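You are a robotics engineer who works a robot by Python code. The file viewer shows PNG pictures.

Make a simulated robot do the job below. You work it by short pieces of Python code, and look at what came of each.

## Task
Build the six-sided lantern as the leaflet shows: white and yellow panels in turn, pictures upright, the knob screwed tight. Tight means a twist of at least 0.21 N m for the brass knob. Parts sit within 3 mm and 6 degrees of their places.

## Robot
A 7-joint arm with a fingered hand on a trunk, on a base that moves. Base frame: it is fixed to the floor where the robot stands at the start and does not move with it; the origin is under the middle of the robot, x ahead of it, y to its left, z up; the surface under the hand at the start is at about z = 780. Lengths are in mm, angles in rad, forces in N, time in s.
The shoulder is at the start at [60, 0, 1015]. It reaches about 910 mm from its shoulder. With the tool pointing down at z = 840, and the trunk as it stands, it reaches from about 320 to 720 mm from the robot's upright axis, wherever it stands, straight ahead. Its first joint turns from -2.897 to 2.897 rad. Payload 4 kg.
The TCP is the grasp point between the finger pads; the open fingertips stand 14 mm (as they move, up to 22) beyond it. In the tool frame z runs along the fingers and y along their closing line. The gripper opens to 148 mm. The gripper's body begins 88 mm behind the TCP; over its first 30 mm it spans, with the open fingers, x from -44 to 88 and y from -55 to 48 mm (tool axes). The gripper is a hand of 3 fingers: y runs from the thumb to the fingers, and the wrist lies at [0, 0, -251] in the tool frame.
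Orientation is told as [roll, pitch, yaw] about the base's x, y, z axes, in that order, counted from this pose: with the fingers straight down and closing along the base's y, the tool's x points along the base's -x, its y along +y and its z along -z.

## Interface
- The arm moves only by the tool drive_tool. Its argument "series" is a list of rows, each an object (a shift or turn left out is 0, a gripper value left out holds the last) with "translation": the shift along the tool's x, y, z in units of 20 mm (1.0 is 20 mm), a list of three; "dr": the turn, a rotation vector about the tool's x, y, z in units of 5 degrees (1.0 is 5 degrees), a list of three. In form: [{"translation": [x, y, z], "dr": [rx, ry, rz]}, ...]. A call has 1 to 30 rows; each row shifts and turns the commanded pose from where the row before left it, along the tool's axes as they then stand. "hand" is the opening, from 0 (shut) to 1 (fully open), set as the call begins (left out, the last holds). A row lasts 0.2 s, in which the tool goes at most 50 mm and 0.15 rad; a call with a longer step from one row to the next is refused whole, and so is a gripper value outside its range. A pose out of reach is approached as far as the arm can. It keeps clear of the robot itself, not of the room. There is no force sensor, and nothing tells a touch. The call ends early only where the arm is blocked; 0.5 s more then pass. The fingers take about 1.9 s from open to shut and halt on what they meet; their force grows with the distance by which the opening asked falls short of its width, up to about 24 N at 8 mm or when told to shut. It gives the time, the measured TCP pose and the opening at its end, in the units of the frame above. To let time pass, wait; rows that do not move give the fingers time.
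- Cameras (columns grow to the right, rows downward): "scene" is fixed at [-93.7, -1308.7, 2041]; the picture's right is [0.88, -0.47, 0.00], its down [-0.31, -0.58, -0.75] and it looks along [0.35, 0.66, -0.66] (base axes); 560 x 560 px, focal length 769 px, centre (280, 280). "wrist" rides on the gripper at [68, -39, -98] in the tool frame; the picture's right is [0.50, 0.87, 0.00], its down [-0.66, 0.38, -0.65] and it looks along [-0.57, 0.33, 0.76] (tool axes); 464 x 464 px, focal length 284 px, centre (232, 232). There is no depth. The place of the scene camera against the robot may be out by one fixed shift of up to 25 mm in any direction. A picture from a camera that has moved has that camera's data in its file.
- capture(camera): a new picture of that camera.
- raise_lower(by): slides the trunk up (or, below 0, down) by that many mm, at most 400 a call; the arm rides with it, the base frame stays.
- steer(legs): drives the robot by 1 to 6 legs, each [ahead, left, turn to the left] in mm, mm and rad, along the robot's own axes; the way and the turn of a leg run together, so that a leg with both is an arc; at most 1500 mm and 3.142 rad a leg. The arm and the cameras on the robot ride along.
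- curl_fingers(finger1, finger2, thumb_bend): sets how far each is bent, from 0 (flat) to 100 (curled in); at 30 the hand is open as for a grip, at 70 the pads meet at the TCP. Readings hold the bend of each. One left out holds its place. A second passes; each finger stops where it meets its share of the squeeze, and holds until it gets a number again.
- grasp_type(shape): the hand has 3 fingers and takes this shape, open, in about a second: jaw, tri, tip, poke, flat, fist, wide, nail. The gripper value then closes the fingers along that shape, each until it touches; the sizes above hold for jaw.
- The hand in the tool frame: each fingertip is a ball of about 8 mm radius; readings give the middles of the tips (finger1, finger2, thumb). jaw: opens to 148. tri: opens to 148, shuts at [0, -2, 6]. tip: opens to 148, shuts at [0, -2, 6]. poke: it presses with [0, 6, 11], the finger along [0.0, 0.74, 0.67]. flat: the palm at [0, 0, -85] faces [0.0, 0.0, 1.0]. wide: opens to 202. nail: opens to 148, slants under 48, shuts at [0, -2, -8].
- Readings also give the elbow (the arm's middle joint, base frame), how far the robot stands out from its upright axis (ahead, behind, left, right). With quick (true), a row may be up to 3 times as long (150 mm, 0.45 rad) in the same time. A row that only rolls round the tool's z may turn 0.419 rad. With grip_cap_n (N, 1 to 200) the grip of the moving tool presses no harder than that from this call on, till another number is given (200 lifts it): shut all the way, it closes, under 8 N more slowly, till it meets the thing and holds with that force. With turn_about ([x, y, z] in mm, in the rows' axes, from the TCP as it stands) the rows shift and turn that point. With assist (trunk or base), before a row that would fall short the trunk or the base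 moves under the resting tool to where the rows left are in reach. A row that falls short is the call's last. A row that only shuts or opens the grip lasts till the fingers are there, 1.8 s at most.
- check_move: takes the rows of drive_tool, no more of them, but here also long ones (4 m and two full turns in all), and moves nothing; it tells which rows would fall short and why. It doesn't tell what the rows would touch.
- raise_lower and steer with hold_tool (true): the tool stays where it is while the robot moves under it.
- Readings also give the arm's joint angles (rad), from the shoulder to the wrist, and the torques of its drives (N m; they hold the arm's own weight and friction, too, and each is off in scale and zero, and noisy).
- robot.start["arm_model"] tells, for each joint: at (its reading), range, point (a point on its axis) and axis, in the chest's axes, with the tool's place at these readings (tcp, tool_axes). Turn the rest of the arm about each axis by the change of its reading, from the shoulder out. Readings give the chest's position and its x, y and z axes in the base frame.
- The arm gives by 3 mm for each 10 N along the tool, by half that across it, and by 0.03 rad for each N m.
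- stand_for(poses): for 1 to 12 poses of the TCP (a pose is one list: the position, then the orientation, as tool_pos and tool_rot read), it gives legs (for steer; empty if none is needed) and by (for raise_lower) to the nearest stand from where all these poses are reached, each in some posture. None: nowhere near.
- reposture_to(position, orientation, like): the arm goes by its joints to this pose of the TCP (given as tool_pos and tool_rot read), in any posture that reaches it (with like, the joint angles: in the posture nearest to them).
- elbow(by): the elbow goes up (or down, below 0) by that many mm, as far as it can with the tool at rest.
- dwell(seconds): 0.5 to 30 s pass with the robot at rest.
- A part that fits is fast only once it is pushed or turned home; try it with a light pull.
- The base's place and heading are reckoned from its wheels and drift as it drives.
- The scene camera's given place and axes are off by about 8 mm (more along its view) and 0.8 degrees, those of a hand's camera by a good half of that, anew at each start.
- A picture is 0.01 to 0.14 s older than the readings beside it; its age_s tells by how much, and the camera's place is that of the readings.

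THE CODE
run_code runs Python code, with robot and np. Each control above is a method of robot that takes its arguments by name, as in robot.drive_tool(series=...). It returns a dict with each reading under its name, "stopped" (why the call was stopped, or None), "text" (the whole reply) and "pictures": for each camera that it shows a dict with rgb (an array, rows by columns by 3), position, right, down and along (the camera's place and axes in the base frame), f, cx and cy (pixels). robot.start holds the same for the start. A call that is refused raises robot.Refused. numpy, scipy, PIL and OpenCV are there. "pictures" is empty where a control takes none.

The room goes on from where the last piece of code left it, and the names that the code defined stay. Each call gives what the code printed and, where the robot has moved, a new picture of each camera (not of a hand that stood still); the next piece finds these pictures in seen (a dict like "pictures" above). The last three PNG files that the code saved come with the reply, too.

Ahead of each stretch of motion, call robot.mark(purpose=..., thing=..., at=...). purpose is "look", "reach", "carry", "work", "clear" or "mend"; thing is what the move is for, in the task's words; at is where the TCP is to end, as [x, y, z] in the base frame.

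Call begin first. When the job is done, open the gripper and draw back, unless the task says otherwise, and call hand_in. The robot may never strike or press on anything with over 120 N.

Request:
begin()

```text
The code runs in /workdir/runs/start0.
time_s: 0.0
tool_pos: [317.0, -229.7, 1036.1]
tool_rot: [0.0, -0.002, 0.0]
gripper_width: 148.0
shape: jaw
bend: [30.0, 30.0, 30.0]
fingertips: [[70.8, 40.7, 6.5], [-70.6, 41.6, 6.5], [0.1, -82.2, 5.6]]
joint angles: [-0.087, -0.045, -0.791, 1.918, -0.035, 1.255, -2.264]
joint torques: [-0.35, -4.57, 0.29, -6.42, -0.05, 0.06, 0.09]
elbow: [73.4, -21.3, 1353.8]
trunk travel left (down, up): [-450.0, 140.0]
robot x, y, heading: [-0.6, -0.2, -0.001]
stands out: [400.0, 285.0, 310.0, 320.0]
chest position: [0.3, -0.9, 1014.5]
chest axes: [[1.0, 0.0, 0.0], [0.0, 1.0, 0.0], [0.0, 0.0, 1.0]]
at 0 s; pictures: scene, wrist
```

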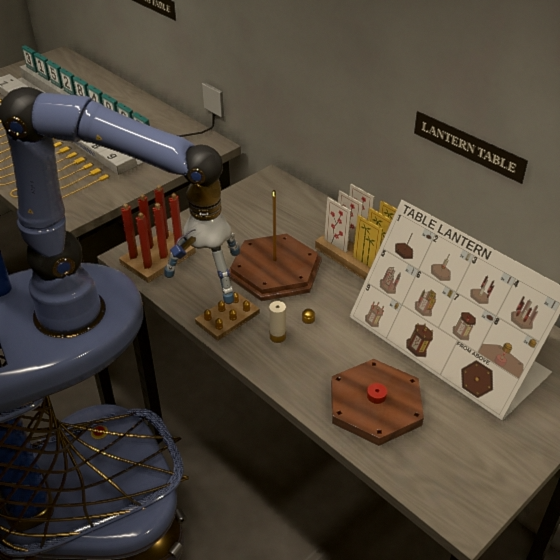

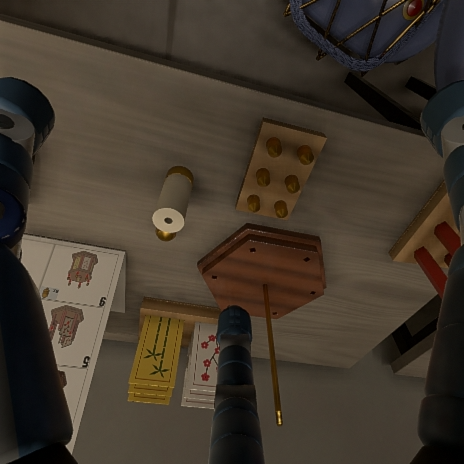

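```python
from PIL import Image
import cv2, pprint
print({k:v for k,v in robot.start.items() if k not in('pictures','text')})
P=robot.start['pictures']
for k in P:
    print(k,{a:b for a,b in P[k].items() if a!='rgb'})
def crop(img,x0,y0,x1,y1,s,name):
    im=Image.fromarray(img[y0:y1,x0:x1]).resize(((x1-x0)*s,(y1-y0)*s),Image.LANCZOS); im.save(name)
crop(P['scene']['rgb'],340,190,560,430,5,'a.png')
crop(P['scene']['rgb'],110,160,410,360,4,'b.png')
crop(P['wrist']['rgb'],0,0,464,464,2,'c.png')
```

```text
{'stopped': None, 'time_s': 0.0, 'tool_pos': [317.0, -229.7, 1036.1], 'tool_rot': [0.0, -0.002, 0.0], 'gripper_width': 148.0, 'shape': 'jaw', 'bend': [30.0, 30.0, 30.0], 'fingertips': [[70.8, 40.7, 6.5], [-70.6, 41.6, 6.5], [0.1, -82.2, 5.6]], 'joint angles': [-0.087, -0.045, -0.791, 1.918, -0.035, 1.255, -2.264], 'joint torques': [-0.35, -4.57, 0.29, -6.42, -0.05, 0.06, 0.09], 'elbow': [73.4, -21.3, 1353.8], 'trunk travel left (down, up)': [-450.0, 140.0], 'robot x, y, heading': [-0.6, -0.2, -0.001], 'stands out': [400.0, 285.0, 310.0, 320.0], 'chest position': [0.3, -0.9, 1014.5], 'chest axes': [[1.0, 0.0, 0.0], [0.0, 1.0, 0.0], [0.0, 0.0, 1.0]], 'arm_model': {'at': [-0.08709, -0.04608, -0.79063, 1.91881, -0.03456, 1.25524, -2.26317], 'range': [[-2.86234, 2.86234], [-1.46608, 2.05949], [-2.56563, 2.56563], [0.03491, 2.56563], [-2.86234, 2.86234], [-2.00713, 2.00713], [-3.00197, 3.00197]], 'point': [[60.0, 0.0, -161.7], [60.0, 0.0, 0.2], [55.4, -0.4, 101.1], [72.4, -25.0, 337.6], [156.0, -96.0, 340.2], [316.9, -229.5, 272.0], [316.9, -229.5, 202.0]], 'axis': [[0.0, 0.0, -1.0], [-0.0869, 0.9962, 0.0], [-0.0459, -0.004, 0.9989], [0.6462, 0.7624, 0.0328], [0.7317, -0.6069, -0.3103], [0.6384, 0.7697, 0.0], [0.0, -0.0001, -1.0]], 'slides': [False, False, False, False, False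, False, False], 'tcp': [316.9, -229.5, 21.3], 'tool_axes': [[-1.0, 0.0, 0.0], [0.0, 1.0, -0.0001], [0.0, -0.0001, -1.0]]}}
scene {'position': array([  -93.7, -1308.7,  2041. ]), 'right': array([ 0.883 , -0.4694,  0.    ]), 'down': array([-0.3101, -0.5833, -0.7507]), 'along': array([ 0.3524,  0.6629, -0.6606]), 'f': 769.3, 'cx': 280.0, 'cy': 280.0, 'age_s': 0.113}
wrist {'position': array([ 247.2, -268.2, 1134.1]), 'right': array([-5.014e-01,  8.652e-01, -6.000e-04]), 'down': array([0.654 , 0.3795, 0.6544]), 'along': array([ 0.5665,  0.3277, -0.7561]), 'f': 284.3, 'cx': 232.0, 'cy': 232.0, 'age_s': 0.042}
at 0 s; pictures: a.png, b.png, c.png
```

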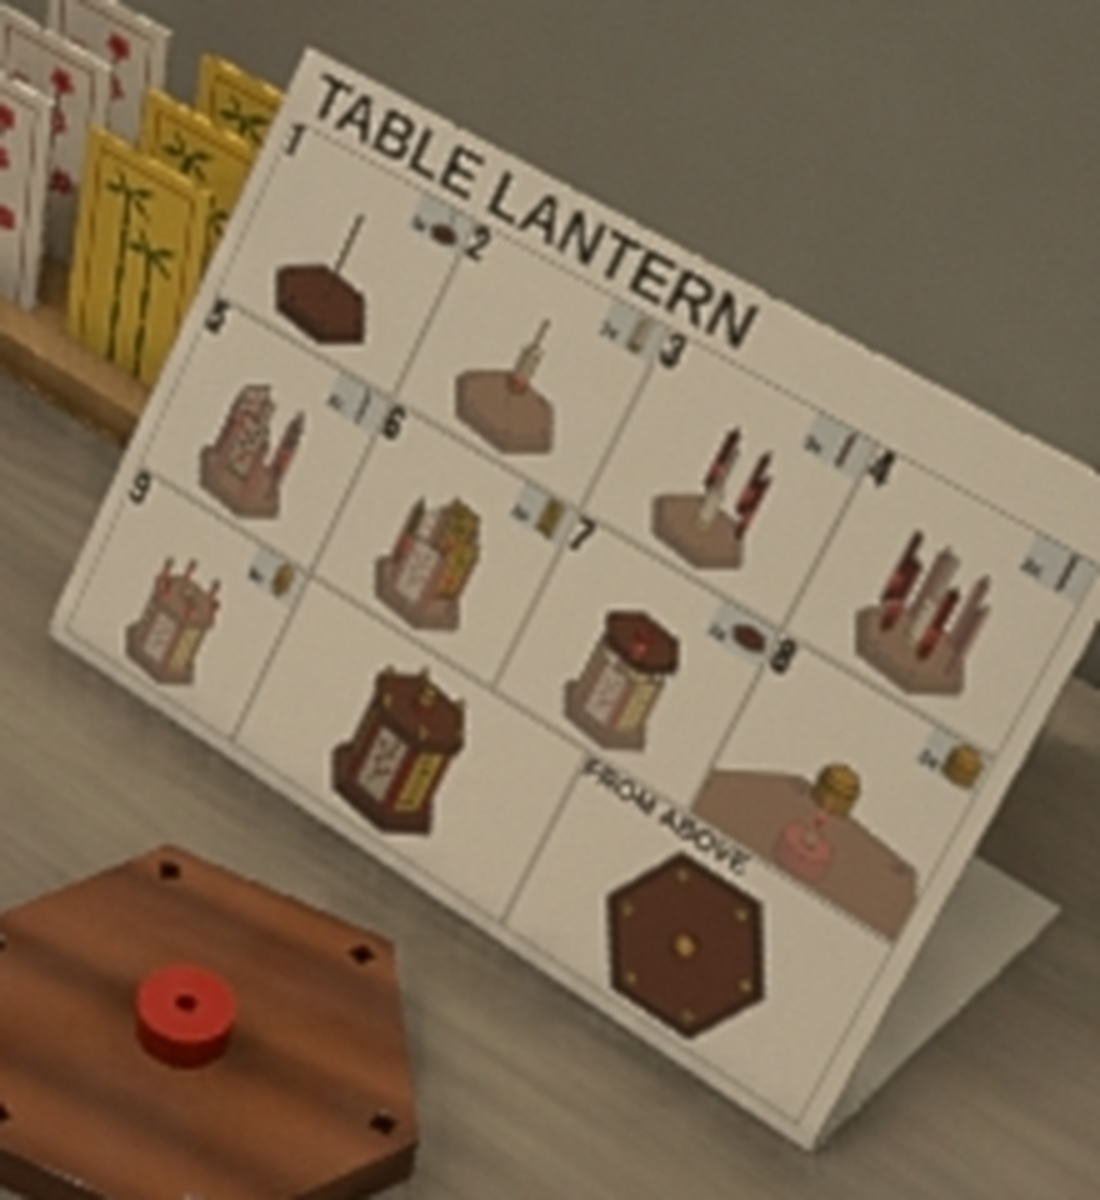

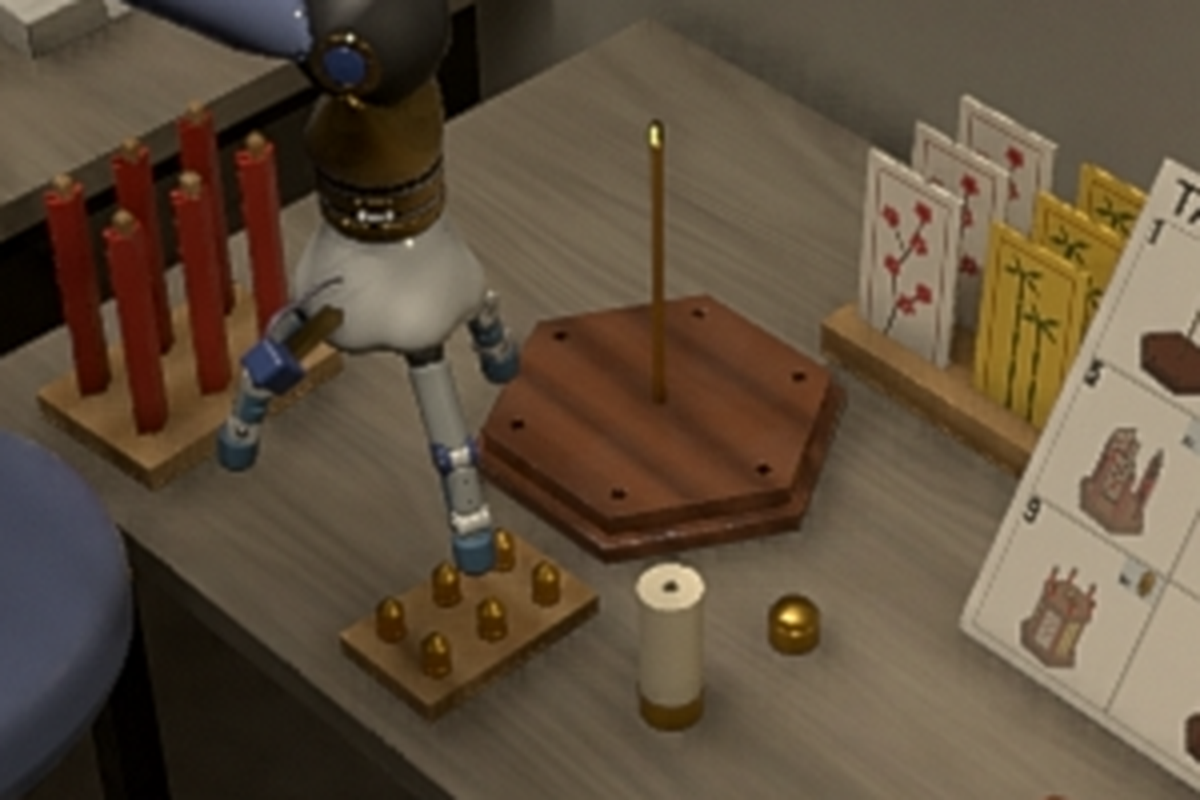

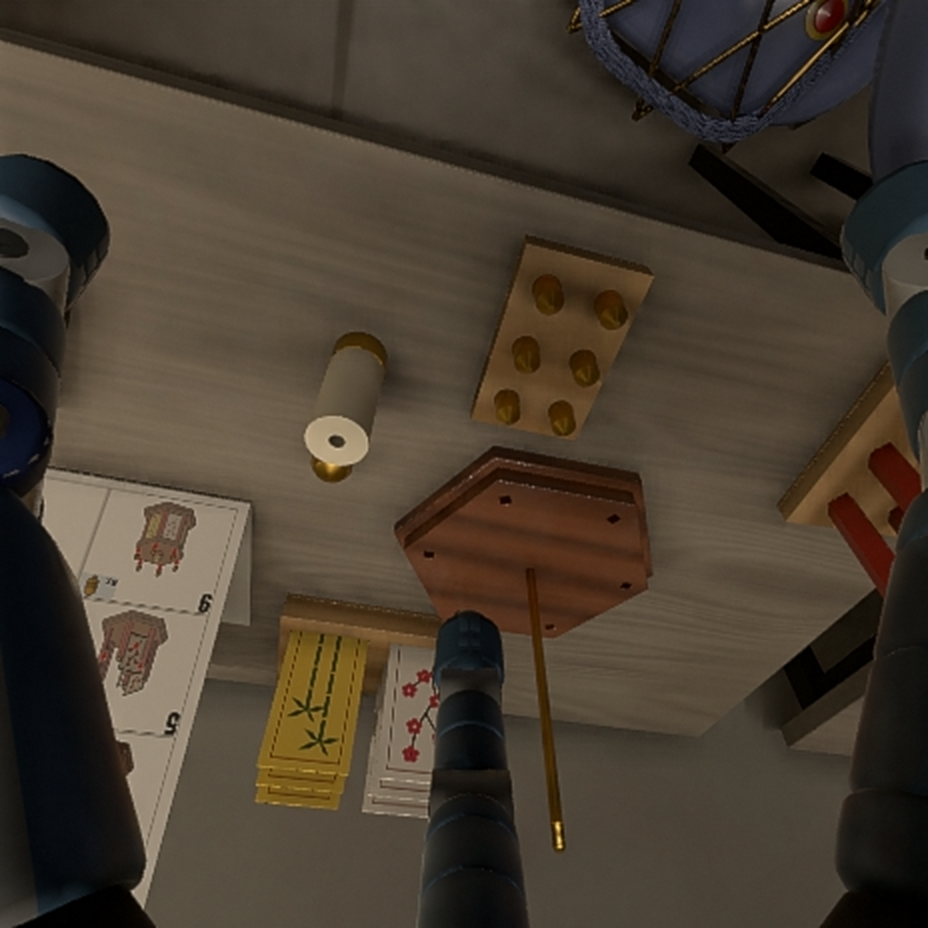

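```python
def ray(c,u,v):
    d=np.array(c['along'])+np.array(c['right'])*(u-c['cx'])/c['f']+np.array(c['down'])*(v-c['cy'])/c['f']
    return np.array(c['position'],float),d/np.linalg.norm(d)
def onz(c,u,v,z):
    o,d=ray(c,u,v); return o+d*(z-o[2])/d[2]
def proj(c,p):
    q=np.array(p,float)-c['position']; z=q@c['along']
    return np.stack([c['cx']+c['f']*(q@c['right'])/z,c['cy']+c['f']*(q@c['down'])/z],-1)
def tri(rs):
    A=np.zeros((3,3));b=np.zeros(3)
    for o,d in rs:
        M=np.eye(3)-np.outer(d,d);A+=M;b+=M@o
    p=np.linalg.solve(A,b)
    return p,[round(float(np.linalg.norm(np.cross(p-o,d))),1) for o,d in rs]
np.set_printoptions(precision=1,suppress=True,linewidth=150)
S0=P['scene'];W0=P['wrist']
def sb(x,y): return (110+x/4,160+y/4)
def wb(x,y): return (x/2,y/2)
pts={'rodtop':(sb(656,122),wb(560,850)),'rodbase':(sb(659,402),wb(531,570)),'candletop':(sb(670,586),wb(336,441)),
'h1':(sb(619,493),wb(505,500)),'h2':(sb(763,469),wb(429,554)),'h3':(sb(517,425),wb(614,518)),'h4':(sb(560,336),wb(626,586)),'h5':(sb(699,314),wb(550,627)),
'pegboard_a':(sb(432,706),wb(527,246)),'pegboard_b':(sb(342,637),wb(653,275)),'pegboard_c':(sb(598,597),wb(473,418))}
for k,(a,b) in pts.items():
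    print(k,*tri([ray(S0,*a),ray(W0,*b)]))
for k,p in {'lid':(377,389),'knob':(308,318),'postrack1':sb(155,470),'postrack2':sb(40,400),'panelrack':sb(825,325),'leaf1':(350,316),'leaf2':(502,419),'tablecorner':sb(645,20)}.items():
    print(k,onz(S0,*p,790))
crop(P['scene']['rgb'],110,170,200,290,9,'a.png')
crop(P['scene']['rgb'],320,340,440,450,8,'b.png')
crop(P['scene']['rgb'],300,170,410,290,8,'c.png')
```

```text
rodtop [ 586.    -0.6 1019.9] [0.0, 0.0]
rodbase [589.9   5.9 795.1] [5.7, 5.7]
candletop [ 470.7 -226.4  879.4] [8.8, 8.8]
h1 [519.6 -71.  805.3] [8.2, 8.2]
h2 [607.4 -94.4 807.3] [7.3, 7.3]
h3 [505.1  38.9 783.4] [7.1, 7.1]
h4 [574.9 114.6 779.6] [3.7, 3.7]
h5 [658.   77.4 793. ] [3.7, 3.7]
pegboard_a [ 339.8 -180.5  813.3] [9.5, 9.5]
pegboard_b [ 313.6 -116.7  827. ] [9.3, 9.3]
pegboard_c [ 470.7 -133.2  793.3] [9.2, 9.2]
lid [ 591.  -458.8  790. ]
knob [ 568.3 -202.4  790. ]
postrack1 [291.7 107.1 790. ]
postrack2 [251.3 205.  790. ]
panelrack [729.1  37.5 790. ]
leaf1 [ 658.3 -242.6  790. ]
leaf2 [ 772.3 -645.6  790. ]
tablecorner [793.1 414.6 790. ]
at 0 s; pictures: a.png, b.png, c.png
```

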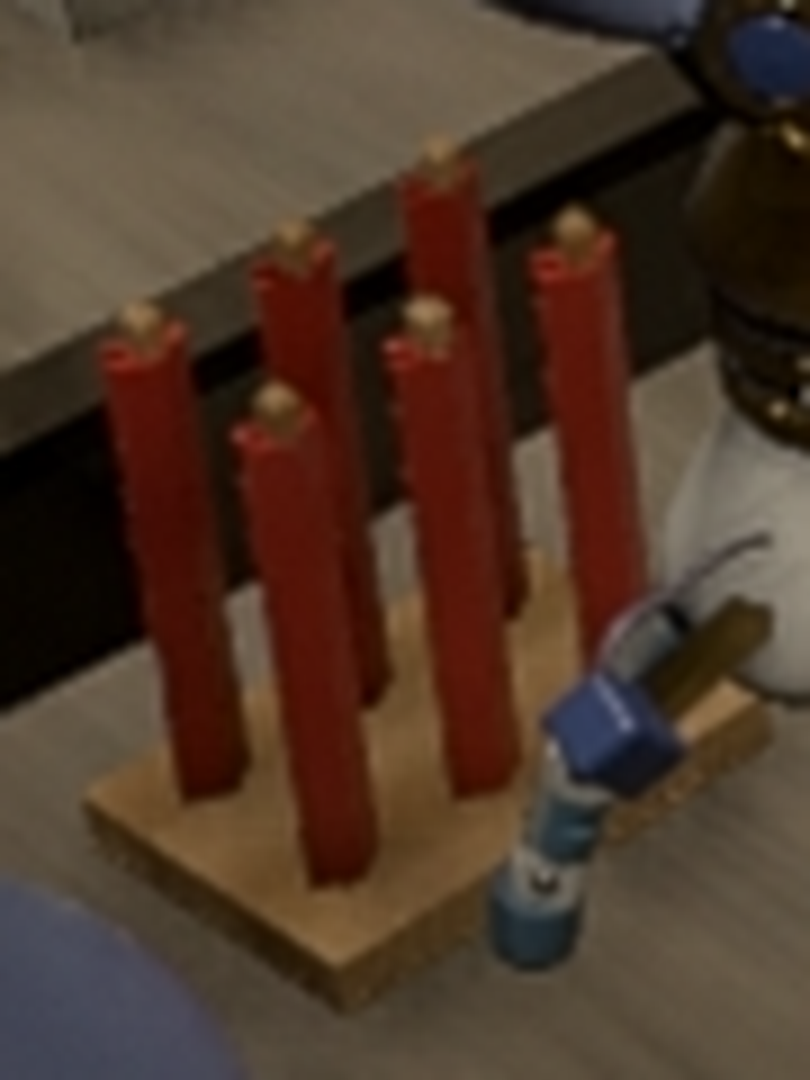

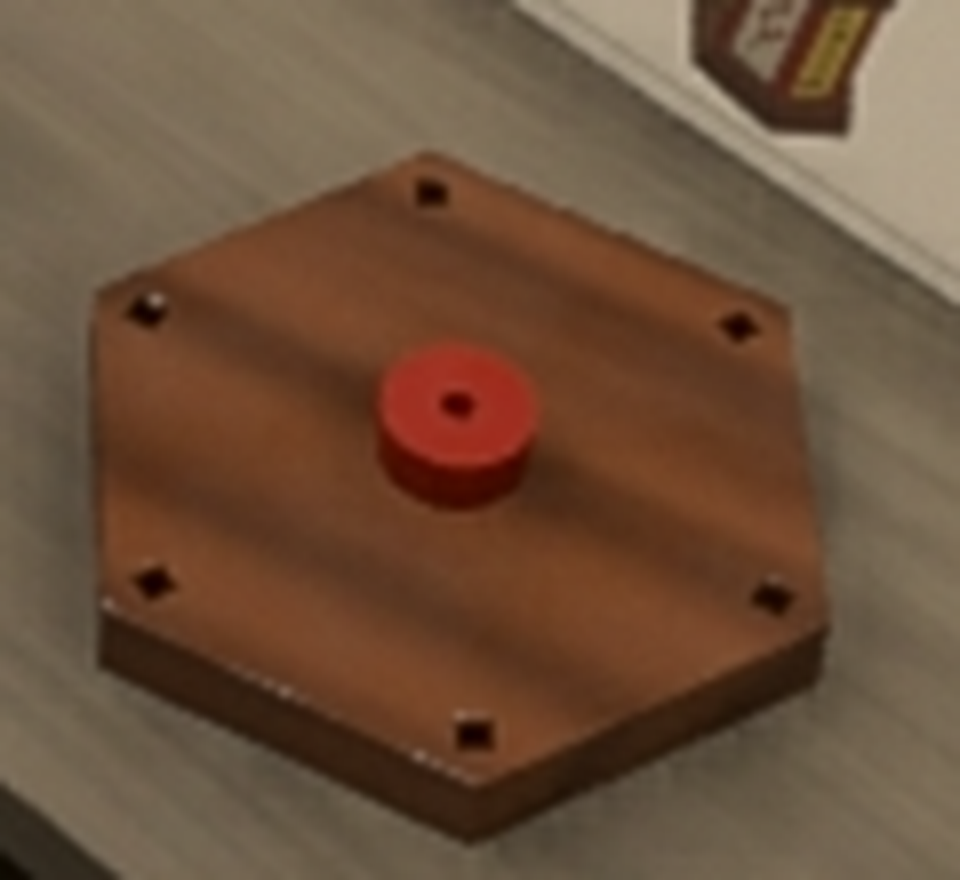

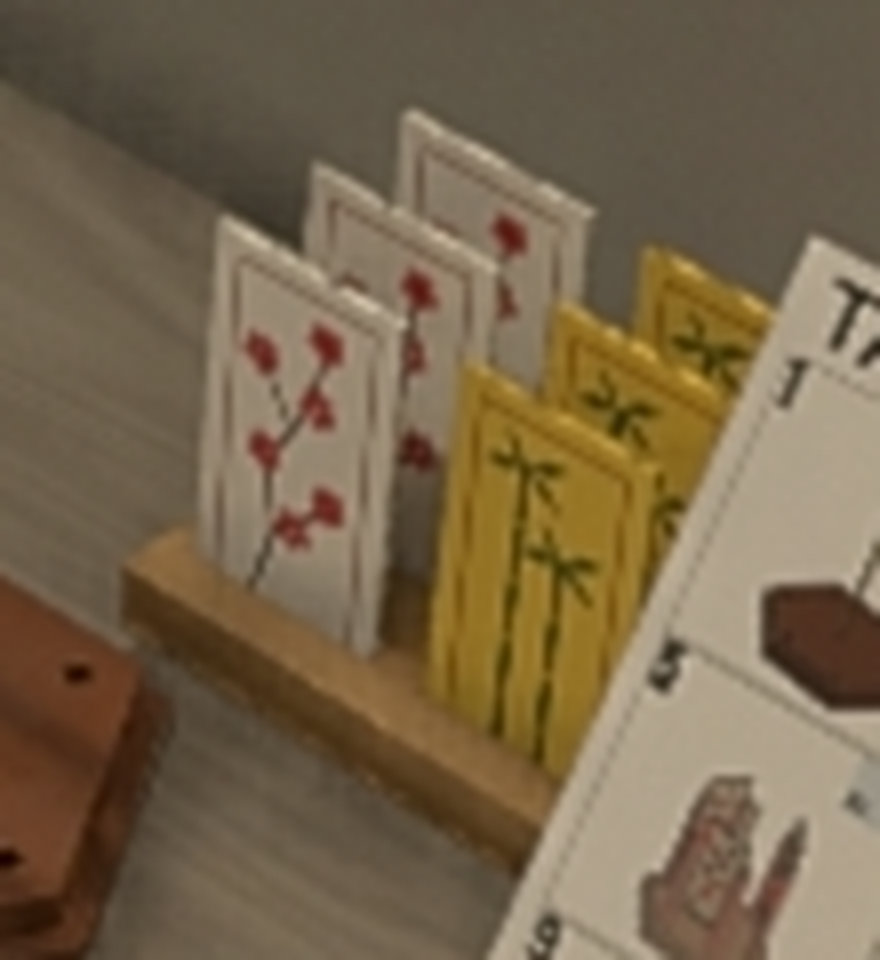

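```python
def cap(name,n=1):
    acc=None
    for i in range(n):
        r=robot.capture(camera=name); c=r['pictures'][name]
        acc=c['rgb'].astype(float) if acc is None else acc+c['rgb']
    c=dict(c); c['rgbf']=acc/n; c['rgb']=np.clip(acc/n+.5,0,255).astype(np.uint8); c['r']={k:v for k,v in r.items() if k not in('pictures','text')}
    return c
S0=cap('scene',8); W0=cap('wrist',4)
print(S0['r']['time_s'], np.abs(S0['rgbf']-P['scene']['rgb']).mean())
src=np.float32([[340+307/5,190+47/5],[572.5,276],[340+812/5,190+1148/5],[340+52/5,190+632/5]])-0.5
H=cv2.getPerspectiveTransform(src,np.float32([[0,0],[1500,0],[1500,1100],[0,1100]]))
im=cv2.warpPerspective(S0['rgb'],H,(1500,1100),flags=cv2.INTER_CUBIC)
Image.fromarray(np.clip(im*1.3,0,255).astype(np.uint8)).save('a.png')
im=np.rot90(W0['rgb'][220:400,0:140],2)
Image.fromarray(np.clip(im*1.8,0,255).astype(np.uint8)).resize((840,1080),Image.LANCZOS).save('b.png')
```

```text
Traceback (most recent call last):
  File "code3", line 10, in <module>
    print(S0['r']['time_s'], np.abs(S0['rgbf']-P['scene']['rgb']).mean())
          ~~~~~~~^^^^^^^^^^
KeyError: 'time_s'
at 0 s; pictures: none, as the robot has not moved
```

```python
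print(S0['r'], np.abs(S0['rgbf']-P['scene']['rgb']).mean())
src=np.float32([[340+307/5,190+47/5],[572.5,276],[340+812/5,190+1148/5],[340+52/5,190+632/5]])-0.5
H=cv2.getPerspectiveTransform(src,np.float32([[0,0],[1500,0],[1500,1100],[0,1100]]))
im=cv2.warpPerspective(S0['rgb'],H,(1500,1100),flags=cv2.INTER_CUBIC)
Image.fromarray(np.clip(im*1.3,0,255).astype(np.uint8)).save('a.png')
im=np.rot90(W0['rgb'][220:400,0:140],2)
Image.fromarray(np.clip(im*1.8,0,255).astype(np.uint8)).resize((840,1080),Image.LANCZOS).save('b.png')
```

```text
{'stopped': None, 'taken': ''} 0.6492380155187075
at 0 s; pictures: a.png, b.png
```

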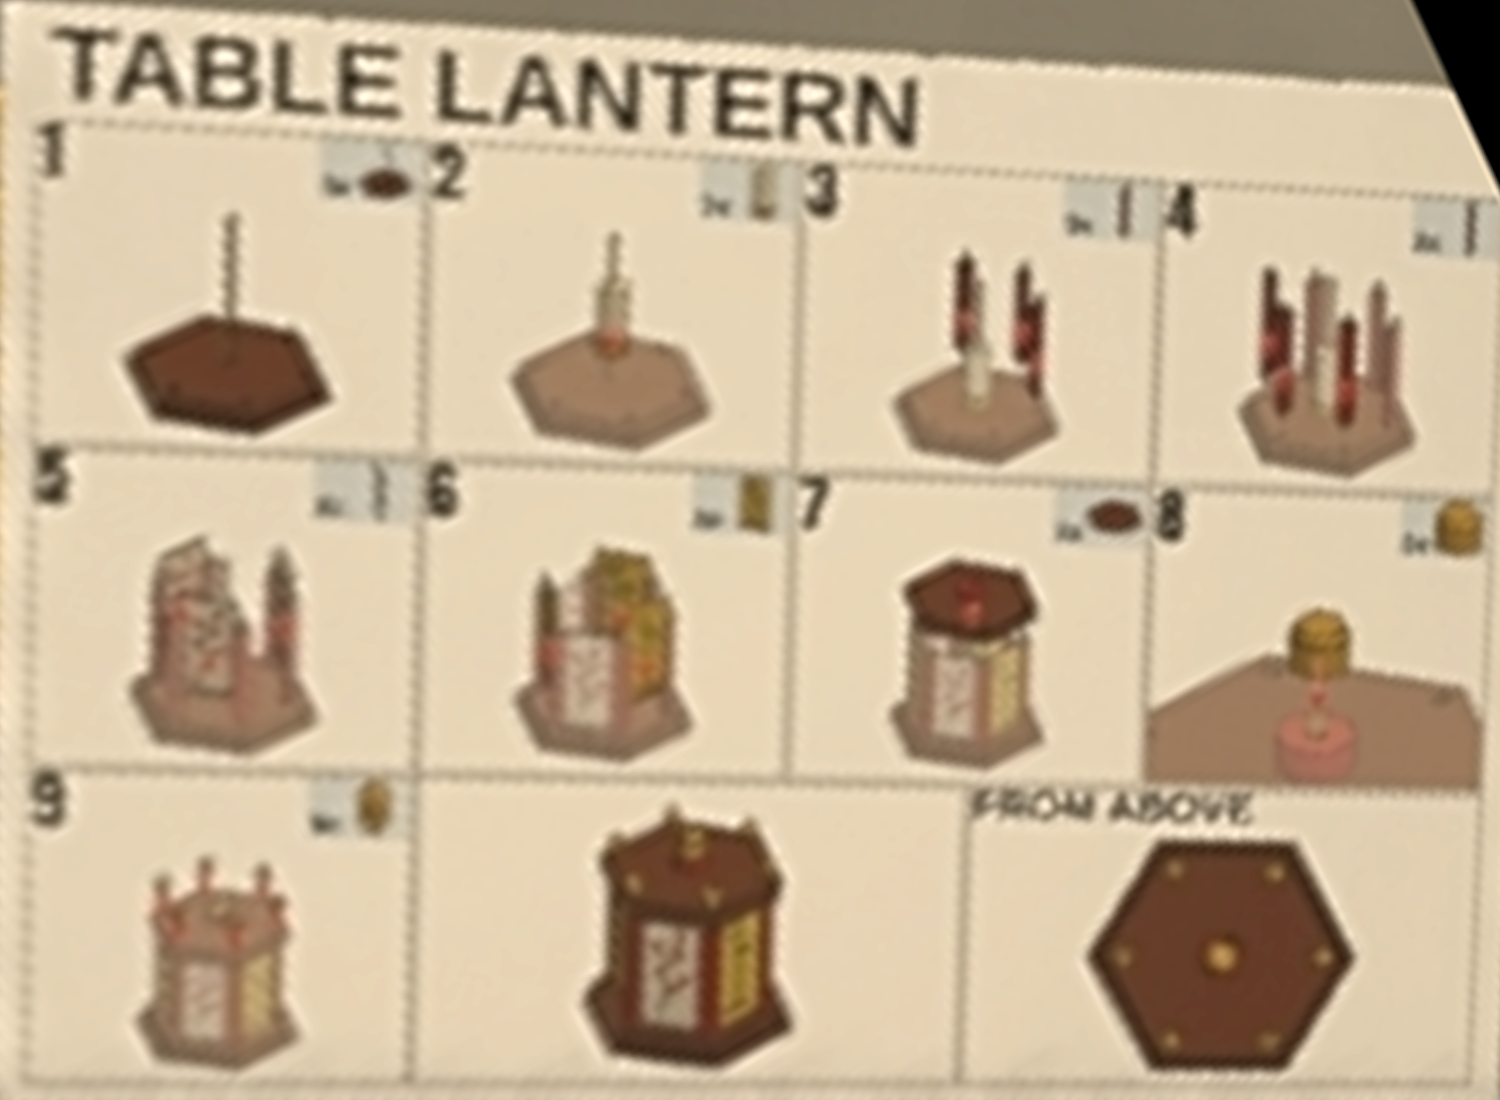

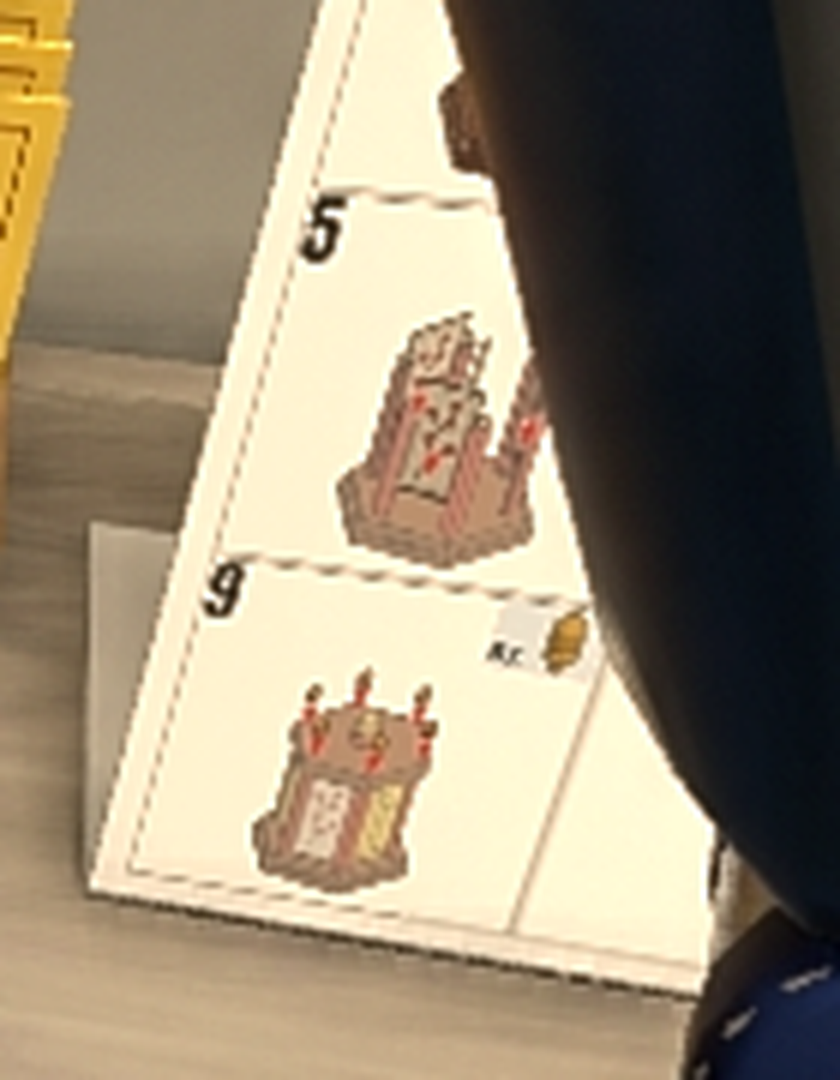

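```python
from PIL import ImageDraw
def zoom(c,x0,y0,x1,y1,s,name=None,gain=1.0,gamma=1.0,pts=None,lines=None,grid=10,interp=Image.BICUBIC):
    # pixel coords: integer k = left edge of pixel k (centre k+0.5)
    a=c['rgbf'] if 'rgbf' in c else c['rgb'].astype(float)
    x0,y0,x1,y1=map(int,(x0,y0,x1,y1))
    Hh,Ww=a.shape[:2]; pad=200
    a=np.pad(a,((pad,pad),(pad,pad),(0,0)))[y0+pad:y1+pad,x0+pad:x1+pad]
    a=np.clip(255*(np.clip(a*gain,0,255)/255)**gamma,0,255).astype(np.uint8)
    im=Image.fromarray(a).resize(((x1-x0)*s,(y1-y0)*s),interp); d=ImageDraw.Draw(im)
    if grid:
        for x in range(-(-x0//grid)*grid,x1,grid):
            d.line([((x-x0)*s,0),((x-x0)*s,8)],fill=(0,255,255)); d.text(((x-x0)*s+2,8),str(x),fill=(0,255,255))
        for y in range(-(-y0//grid)*grid,y1,grid):
            d.line([(0,(y-y0)*s),(8,(y-y0)*s)],fill=(0,255,255)); d.text((10,(y-y0)*s-4),str(y),fill=(0,255,255))
    if pts is not None:
        for u,v in np.array(pts).reshape(-1,2):
            X,Y=(u-x0)*s,(v-y0)*s; d.line([(X-4,Y),(X+4,Y)],fill=(0,255,0)); d.line([(X,Y-4),(X,Y+4)],fill=(0,255,0))
    if lines is not None:
        for L in lines:
            d.line([((u-x0)*s,(v-y0)*s) for u,v in L],fill=(0,255,0))
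    if name: im.save(name)
    return im
def blob(c,u,v,r=4,dark=True,ch=0):
    a=(c['rgbf'] if 'rgbf' in c else c['rgb'].astype(float))[:,:,ch]
    for it in range(3):
        i,j=int(v),int(u); R=int(r)+2
        Y,X=np.mgrid[i-R:i+R+1,j-R:j+R+1]; w=a[Y,X]; D=np.hypot(X+.5-u,Y+.5-v)
        bg=np.median(w[(D>r)&(D<r+2)]); e=(bg-w) if dark else (w-bg)
        e=np.where(D<=r,e,0); e=np.clip(e-0.25*e.max(),0,0.5*e.max())
        u=(e*(X+.5)).sum()/e.sum(); v=(e*(Y+.5)).sum()/e.sum()
    return (round(u,2),round(v,2))
obsS={'h0':blob(S0,*sb(619,493),3),'h1':blob(S0,*sb(763,469),3),'h2':blob(S0,*sb(798,377),3),'h3':blob(S0,*sb(699,314),3),'h4':blob(S0,*sb(560,336),3),'h5':blob(S0,*sb(517,425),3),'ctop':blob(S0,*sb(670,586),3)}
obsW={'h0':blob(W0,*wb(505,500),4),'h1':blob(W0,*wb(429,554),4),'h3':blob(W0,*wb(550,627),3),'h4':blob(W0,*wb(626,586),3),'h5':blob(W0,*wb(614,518),4),'ctop':blob(W0,*wb(336,441),5)}
print(obsS,obsW)
zoom(S0,185,180,335,350,7,'a.png',1.4,pts=list(obsS.values()))
zoom(W0,140,110,340,280,6,'b.png',1.8,pts=list(obsW.values()))
zoom(W0,120,270,330,440,6,'c.png',1.8,pts=list(obsW.values()))
```

```text
{'h0': (np.float64(264.53), np.float64(283.76)), 'h1': (np.float64(300.8), np.float64(277.44)), 'h2': (np.float64(309.68), np.float64(254.19)), 'h3': (np.float64(284.53), np.float64(238.44)), 'h4': (np.float64(250.32), np.float64(243.97)), 'h5': (np.float64(239.35), np.float64(266.21)), 'ctop': (np.float64(277.64), np.float64(306.79))} {'h0': (np.float64(252.75), np.float64(250.03)), 'h1': (np.float64(214.44), np.float64(277.24)), 'h3': (np.float64(274.89), np.float64(313.43)), 'h4': (np.float64(312.91), np.float64(292.92)), 'h5': (np.float64(306.89), np.float64(259.43)), 'ctop': (np.float64(168.43), np.float64(220.73))}
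at 0 s; pictures: a.png, b.png, c.png
```

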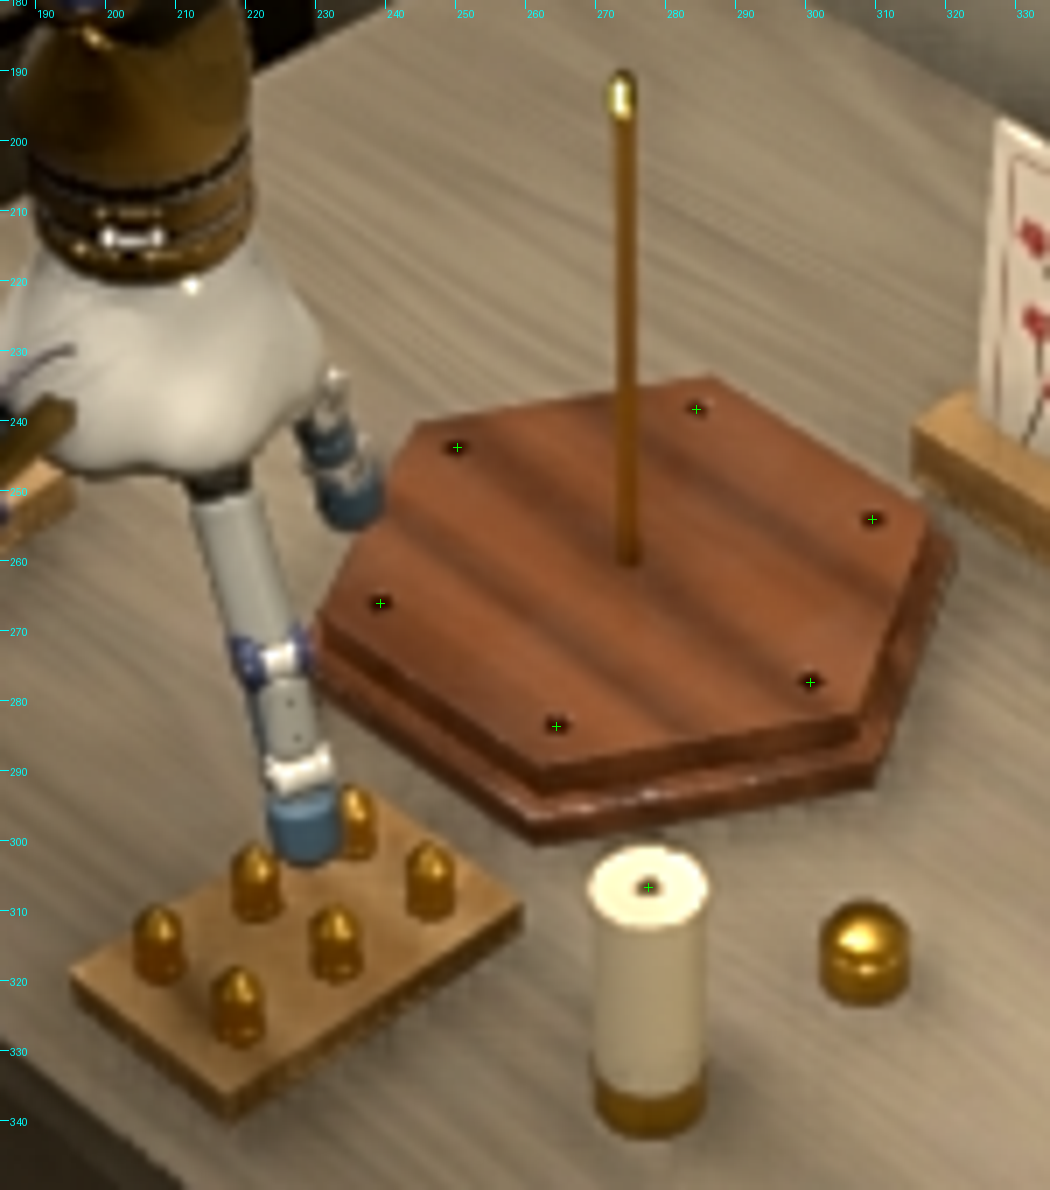

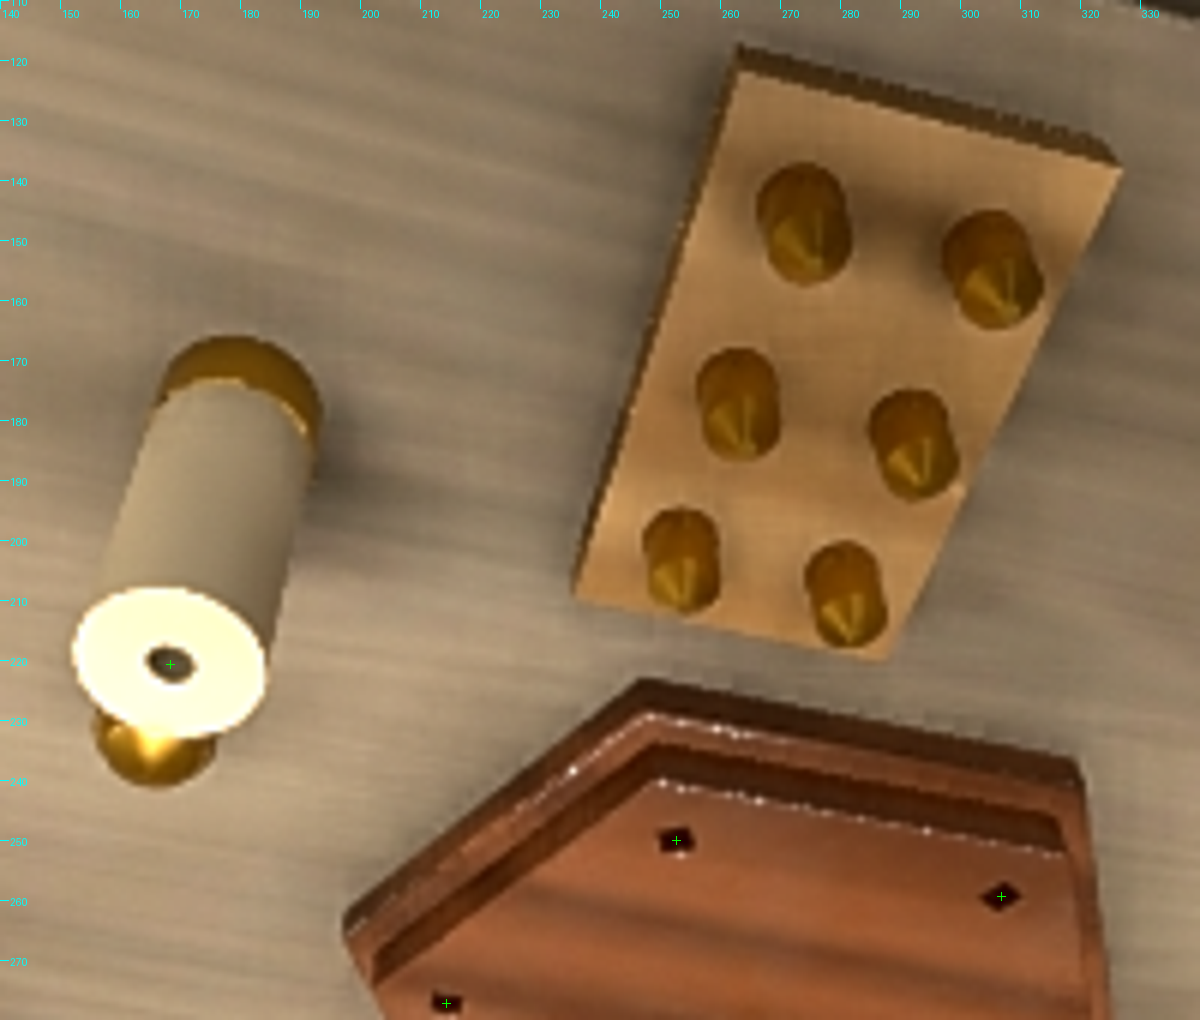

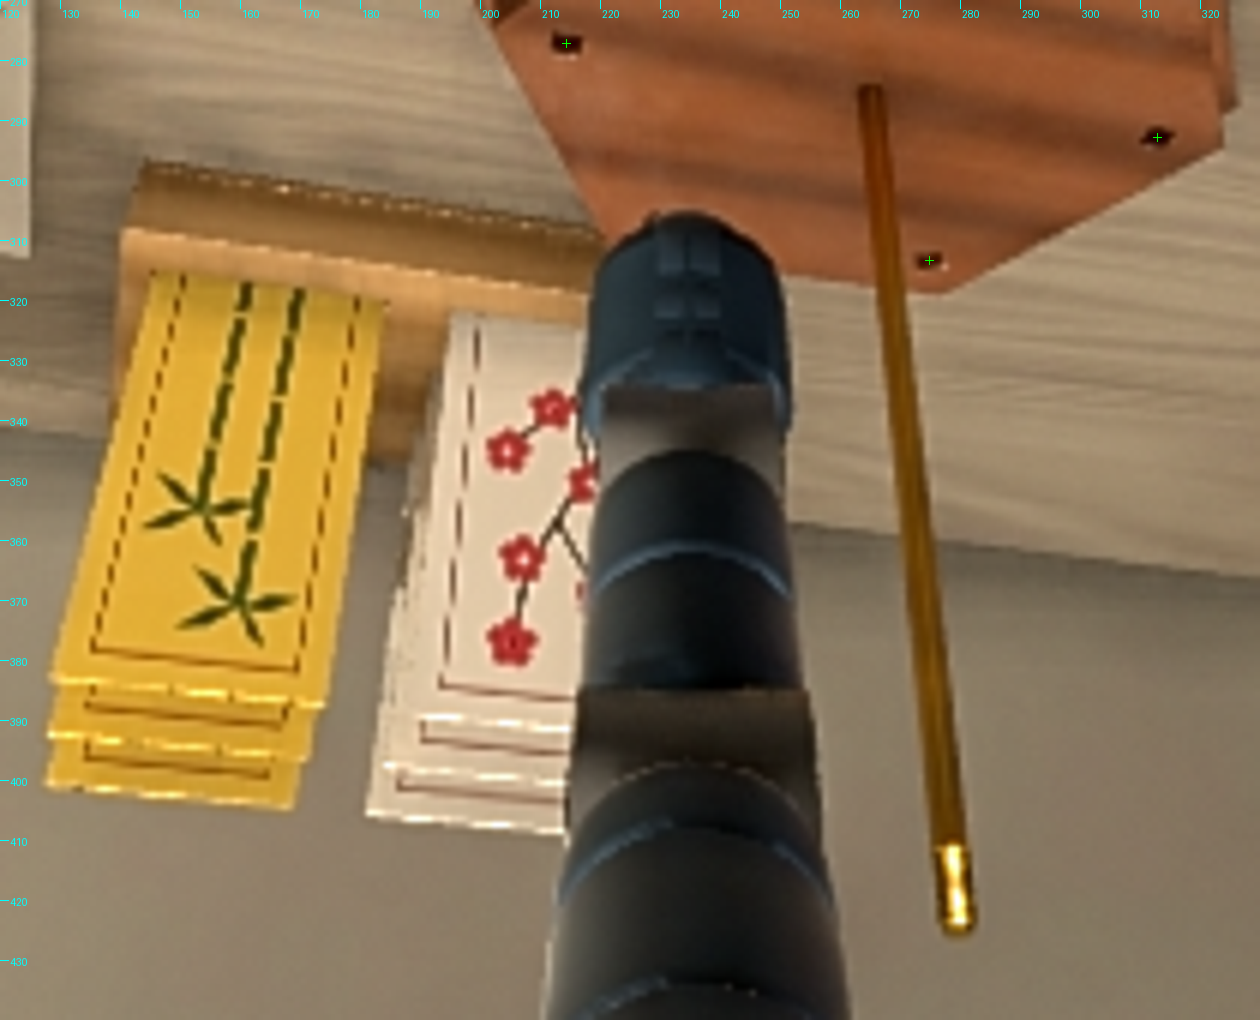

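```python
from scipy.spatial.transform import Rotation as Rot
from scipy.optimize import least_squares
R0=np.diag([-1.,1,-1])
def Rtool(rpy): return Rot.from_euler('xyz',rpy).as_matrix()@R0
def rpy_of(R): return Rot.from_matrix(R@R0).as_euler('xyz')
def camR(c):
    M=np.array([c['right'],c['down'],c['along']]).T
    U,_,V=np.linalg.svd(M); return U@V
def RZ(a): return Rot.from_rotvec([0,0,a]).as_matrix()
class BA:
    def __init__(s):
        s.val={};s.pri={};s.obs=[];s.views={};s.extra=[]
        s.add('W',np.zeros(6),[4,4,4,.008,.008,.008]); s.add('S',np.zeros(6),[18,18,18,.014,.014,.014])
    def add(s,k,v,sig=None):
        v=np.array(v,float).ravel(); s.val[k]=v.copy()
        s.pri[k]=(v.copy(),np.ones(len(v))*(1e4 if sig is None else np.array(sig,float)))
    def view(s,name,c,kind='W',epoch=0):
        s.views[name]=dict(c=c,kind=kind,R=camR(c),p=np.array(c['position'],float),epoch=epoch)
        if kind=='W': s.add('v_'+name,np.zeros(6),[.3,.3,.3,.0015,.0015,.0015])
    def cam(s,name,val=None):
        val=val or s.val; v=s.views[name]; d=val[v['kind']]
        p=v['p']+v['R']@d[:3]; R=v['R']@Rot.from_rotvec(d[3:]).as_matrix()
        if v['kind']=='W':
            e=val['v_'+name]; p=p+e[:3]; R=Rot.from_rotvec(e[3:]).as_matrix()@R
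            if v['epoch']:
                e=val['E%d'%v['epoch']]; Z=RZ(e[2]); p=Z@p+[e[0],e[1],0]; R=Z@R
        c=dict(v['c']); c.update(position=p,right=R[:,0],down=R[:,1],along=R[:,2]); return c
    def pt(s,k,val=None):
        val=val or s.val
        return k(val) if callable(k) else (PF[k](val) if k in PF else val[k])
    def see(s,view,k,uv,sig=.4):
        s.obs=[o for o in s.obs if not(o[0]==view and o[1]==k)]
        s.obs.append((view,k,np.array(uv,float),sig))
    def solve(s,verbose=True,keys=None):
        ks=keys or list(s.val); n=np.cumsum([0]+[len(s.val[k]) for k in ks])
        def un(x):
            v=dict(s.val); v.update({k:x[n[i]:n[i+1]] for i,k in enumerate(ks)}); return v
        def f(x):
            v=un(x); C={k:s.cam(k,v) for k in s.views}; cache={}
            r=[]
            for w,k,uv,sg in s.obs:
                if k not in cache: cache[k]=s.pt(k,v)
                r.append((proj(C[w],cache[k])-uv)/sg)
            r+=[(v[k]-s.pri[k][0])/s.pri[k][1] for k in ks]
            r+=[np.atleast_1d(e(v,C)) for e in s.extra]
            return np.concatenate(r)
        x0=np.concatenate([s.val[k] for k in ks])
        o=least_squares(f,x0,x_scale='jac',loss='soft_l1',f_scale=2.,max_nfev=40)
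        s.val=un(o.x); cov=np.linalg.pinv(o.jac.T@o.jac,rcond=1e-15); sd=np.sqrt(np.abs(np.diag(cov))); s.sd={k:sd[n[i]:n[i+1]] for i,k in enumerate(ks)}
        res=[(w,k,proj(s.cam(w),s.pt(k))-uv,sg) for w,k,uv,sg in s.obs]
        if verbose:
            print('rms',np.sqrt(np.mean([r[2]**2 for r in res])).round(2),'bad:',[(w,k,r.round(1).tolist()) for w,k,r,sg in res if np.linalg.norm(r)>2.5*sg])
    def show(s,*ks):
        for k in ks: print(k,np.round(s.val[k],4).tolist(),'+-',np.round(s.sd.get(k,0),4).tolist())
PF={}
def hexpt(key,i):
    def f(v):
        x,y,z,R,a=v[key]; return np.array([x+R*np.cos(a+i*np.pi/3),y+R*np.sin(a+i*np.pi/3),z])
    return f
for i in range(6): PF['h%d'%i]=hexpt('base',i); PF['l%d'%i]=hexpt('lid',i)
PF['rodtop']=lambda v:np.array([v['base'][0],v['base'][1],v['rodz'][0]])
PF['ctop']=lambda v:v['candle']
PF['cbot']=lambda v:np.array([v['candle'][0],v['candle'][1],v['tz'][0]])
B=BA()
B.add('base',[590,0,808,90,-2.3]);B.add('rodz',[1015]);B.add('candle',[480,-228,870]);B.add('tz',[780],2)
B.view('S0',S0,'S');B.view('W0',W0)
for k in obsS:B.see('S0',k,obsS[k],.25)
for k in obsW:B.see('W0',k,obsW[k],.25)
B.see('S0','rodtop',(273.9,190.6),.6);B.see('W0','rodtop',(279.7,424.8),.8)
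B.see('S0','cbot',(277.9,336.6),.6);B.see('W0','cbot',(179.7,178.3),1)
def free(k,p0): B.add(k,p0)
for k,a,b in [('fb0',(217.7,336.5),(262.8,121.8)),('fb1',(195,318.7),(327.3,138.3)),('fb2',(259.8,309),(235.5,209.5))]:
    free(k,[400,-150,790]);B.see('S0',k,a,.6);B.see('W0',k,b,.6)
for k,a,b in [('bb0',(262,300.7),(247,222.8)),('bb1',(309.7,292),(197.2,262.5)),('fbb0',(217.7,340.3),(263,117))]:
    B.add(k+'xy',[400,-150]);PF[k]=(lambda k:lambda v:np.r_[v[k+'xy'],v['tz']])(k);B.see('S0',k,a,.7);B.see('W0',k,b,.7)
B.solve();B.show('W','S','base','rodz','candle','tz','fb0','fb1','fb2','bb0xy')
```

```text
rms 0.23 bad: []
W [0.2698, -2.1272, 4.1161, 0.0024, -0.0013, -0.0022] +- [3.9388, 3.895, 3.9553, 0.0037, 0.0051, 0.0054]
S [-4.4429, 5.1053, -21.7487, -0.0057, -0.0045, 0.0013] +- [9.6839, 7.0191, 16.9942, 0.0037, 0.0057, 0.0055]
base [562.8055, -18.6741, 811.8271, 90.5276, -2.3282] +- [5.9119, 5.6591, 2.6349, 1.0017, 0.007]
rodz [1022.1842] +- [2.876]
candle [460.1751, -229.3654, 874.7907] +- [4.9668, 4.4643, 2.2406]
tz [780.9489] +- [2.0155]
fb0 [333.1808, -177.7513, 795.2487] +- [4.6858, 4.5881, 3.9775]
fb1 [310.7857, -98.3751, 793.2593] +- [4.7964, 5.4354, 5.2964]
fb2 [459.0598, -140.177, 793.0217] +- [5.4448, 5.0634, 4.0137]
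bb0xy [480.5569, -106.523] +- [5.3368, 5.0427]
at 0 s; pictures: none, as the robot has not moved
```

```python
Sc=B.cam('S0');Wc=B.cam('W0')
def sa(x,y): return (110+x/9,170+y/9)
print('post rack top corners',[onz(Sc,*sa(*p),793) for p in [(85,800),(345,965),(775,700)]])
feet=[onz(Sc,*sa(*p),793) for p in [(210,775),(340,860),(483,772)]]
print('feet',feet)
def zat(c,uv,xy):
    o,d=ray(c,*uv); t=((np.array(xy)-o[:2])@d[:2])/(d[:2]@d[:2]); return o+t*d
for f,t,sh in zip(feet,[(140,303),(278,385),(428,297)],[(145,340),(280,422),(430,338)]): print(zat(Sc,sa(*t),f[:2]),zat(Sc,sa(*sh),f[:2]))
for t in [(140,303),(278,385),(428,297),(293,225),(440,140),(573,208)]: print(onz(Sc,*sa(*t),965))
def sc(x,y): return (300+x/8,170+y/8)
def wc(x,y): return (120+x/6,270+y/6)
print('y1 topleft',tri([ray(Sc,*sc(468,362)),ray(Wc,*wc(326,708))]))
print('y1 topright',tri([ray(Sc,*sc(655,465)),ray(Wc,*wc(50,680))]))
print('y2 topleft',tri([ray(Sc,*sc(560,302)),ray(Wc,*wc(308,760))]))
print('y3 topleft',tri([ray(Sc,*sc(648,246)),ray(Wc,*wc(293,808))]))
print('w1 topright',tri([ray(Sc,*sc(403,325)),ray(Wc,*wc(393,716))]))
print('w3 topright',tri([ray(Sc,*sc(595,212)),ray(Wc,*wc(366,816))]))
print('w1 topleft',onz(Sc,*sc(222,213),930))
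def sl(x,y): return (320+x/8,340+y/8)
print('lid',[onz(Sc,*sl(*p),800) for p in [(431,192),(740,325),(773,598),(474,735),(153,582),(148,311)]])
print('lid corner',onz(Sc,*sl(470,843),781),zat(Sc,sl(473,785),onz(Sc,*sl(470,843),781)[:2]))
print('knob',onz(Sc,308.5,318.5,781))
print('table edge',[onz(Wc,*p,781) for p in [(0,20),(200,72),(415,133)]],[onz(Sc,*p,781) for p in [(98,256),(480,550)]])
print('back edge',[onz(Wc,*p,781) for p in [(252,357),(350,368)]])
print('leaflet',onz(Sc,350.4,316.4,781),onz(Sc,502.4,419.6,781),onz(Sc,551.6,371.6,781))
o=onz(Sc,350.4,316.4,781)
print(robot.stand_for(poses=[[330,130,940,0,0,0],[270,200,1000,0,0,0],[820,-100,920,0,0,0],[560,-480,830,0,0,0],[320,-150,810,0,0,0],[650,0,1100,0,0,0]])['text'])
zoom(S0,0,220,260,560,4,'a.png',1.6)
```

```text
post rack top corners [array([226.9, 192.1, 793. ]), array([266.8,  90.9, 793. ]), array([416.5, 141.2, 793. ])]
feet [array([261.9, 185.9, 793. ]), array([281.3, 133.5, 793. ]), array([330.7, 150.6, 793. ])]
[264.5 185.2 957.2] [264.2 185.3 945. ]
[284.3 132.7 957.4] [283.3 132.9 945.4]
[333.1 149.8 958.3] [332.2 150.1 944.8]
[261.8 174.4 965. ]
[281.6 122.6 965. ]
[330.4 140.8 965. ]
[310.2 188.9 965. ]
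[359.7 207.8 965. ]
[379.8 160.6 965. ]
y1 topleft (array([754.3, -90.3, 932.2]), [0.7, 0.7])
y1 topright (array([ 772.7, -164.6,  934.7]), [1.1, 1.1])
y2 topleft (array([794.7, -79.1, 932.5]), [0.1, 0.1])
y3 topleft (array([834. , -68. , 932.9]), [0.0, 0.0])
w1 topright (array([742.3, -73. , 936.6]), [1.2, 1.2])
w3 topright (array([829.8, -44.6, 932.5]), [0.0, 0.0])
w1 topleft [729.1  12.6 930. ]
lid [array([ 597.4, -418.2,  800. ]), array([ 644. , -496.8,  800. ]), array([ 598.4, -576.1,  800. ]), array([ 507.2, -576.3,  800. ]), array([ 461.3, -497.3,  800. ]), array([ 507.4, -418.5,  800. ])]
lid corner [ 497.3 -592.4  781. ] [ 496.4 -591.7  804.4]
knob [ 551.  -211.6  781. ]
table edge [array([ 384.8, -454.1,  781. ]), array([ 326.7, -263.3,  781. ]), array([253.1,  -2.8, 781. ])] [array([185.1, 243.7, 781. ]), array([ 531.8, -866.3,  781. ])]
back edge [array([853.3, 142.9, 781. ]), array([770.8, 409.2, 781. ])]
leaflet [ 641.6 -251.9  781. ] [ 757.6 -658.   781. ] [ 938.7 -605.8  781. ]
legs: None
by: None
at 0 s; pictures: scene, wrist, a.png
```

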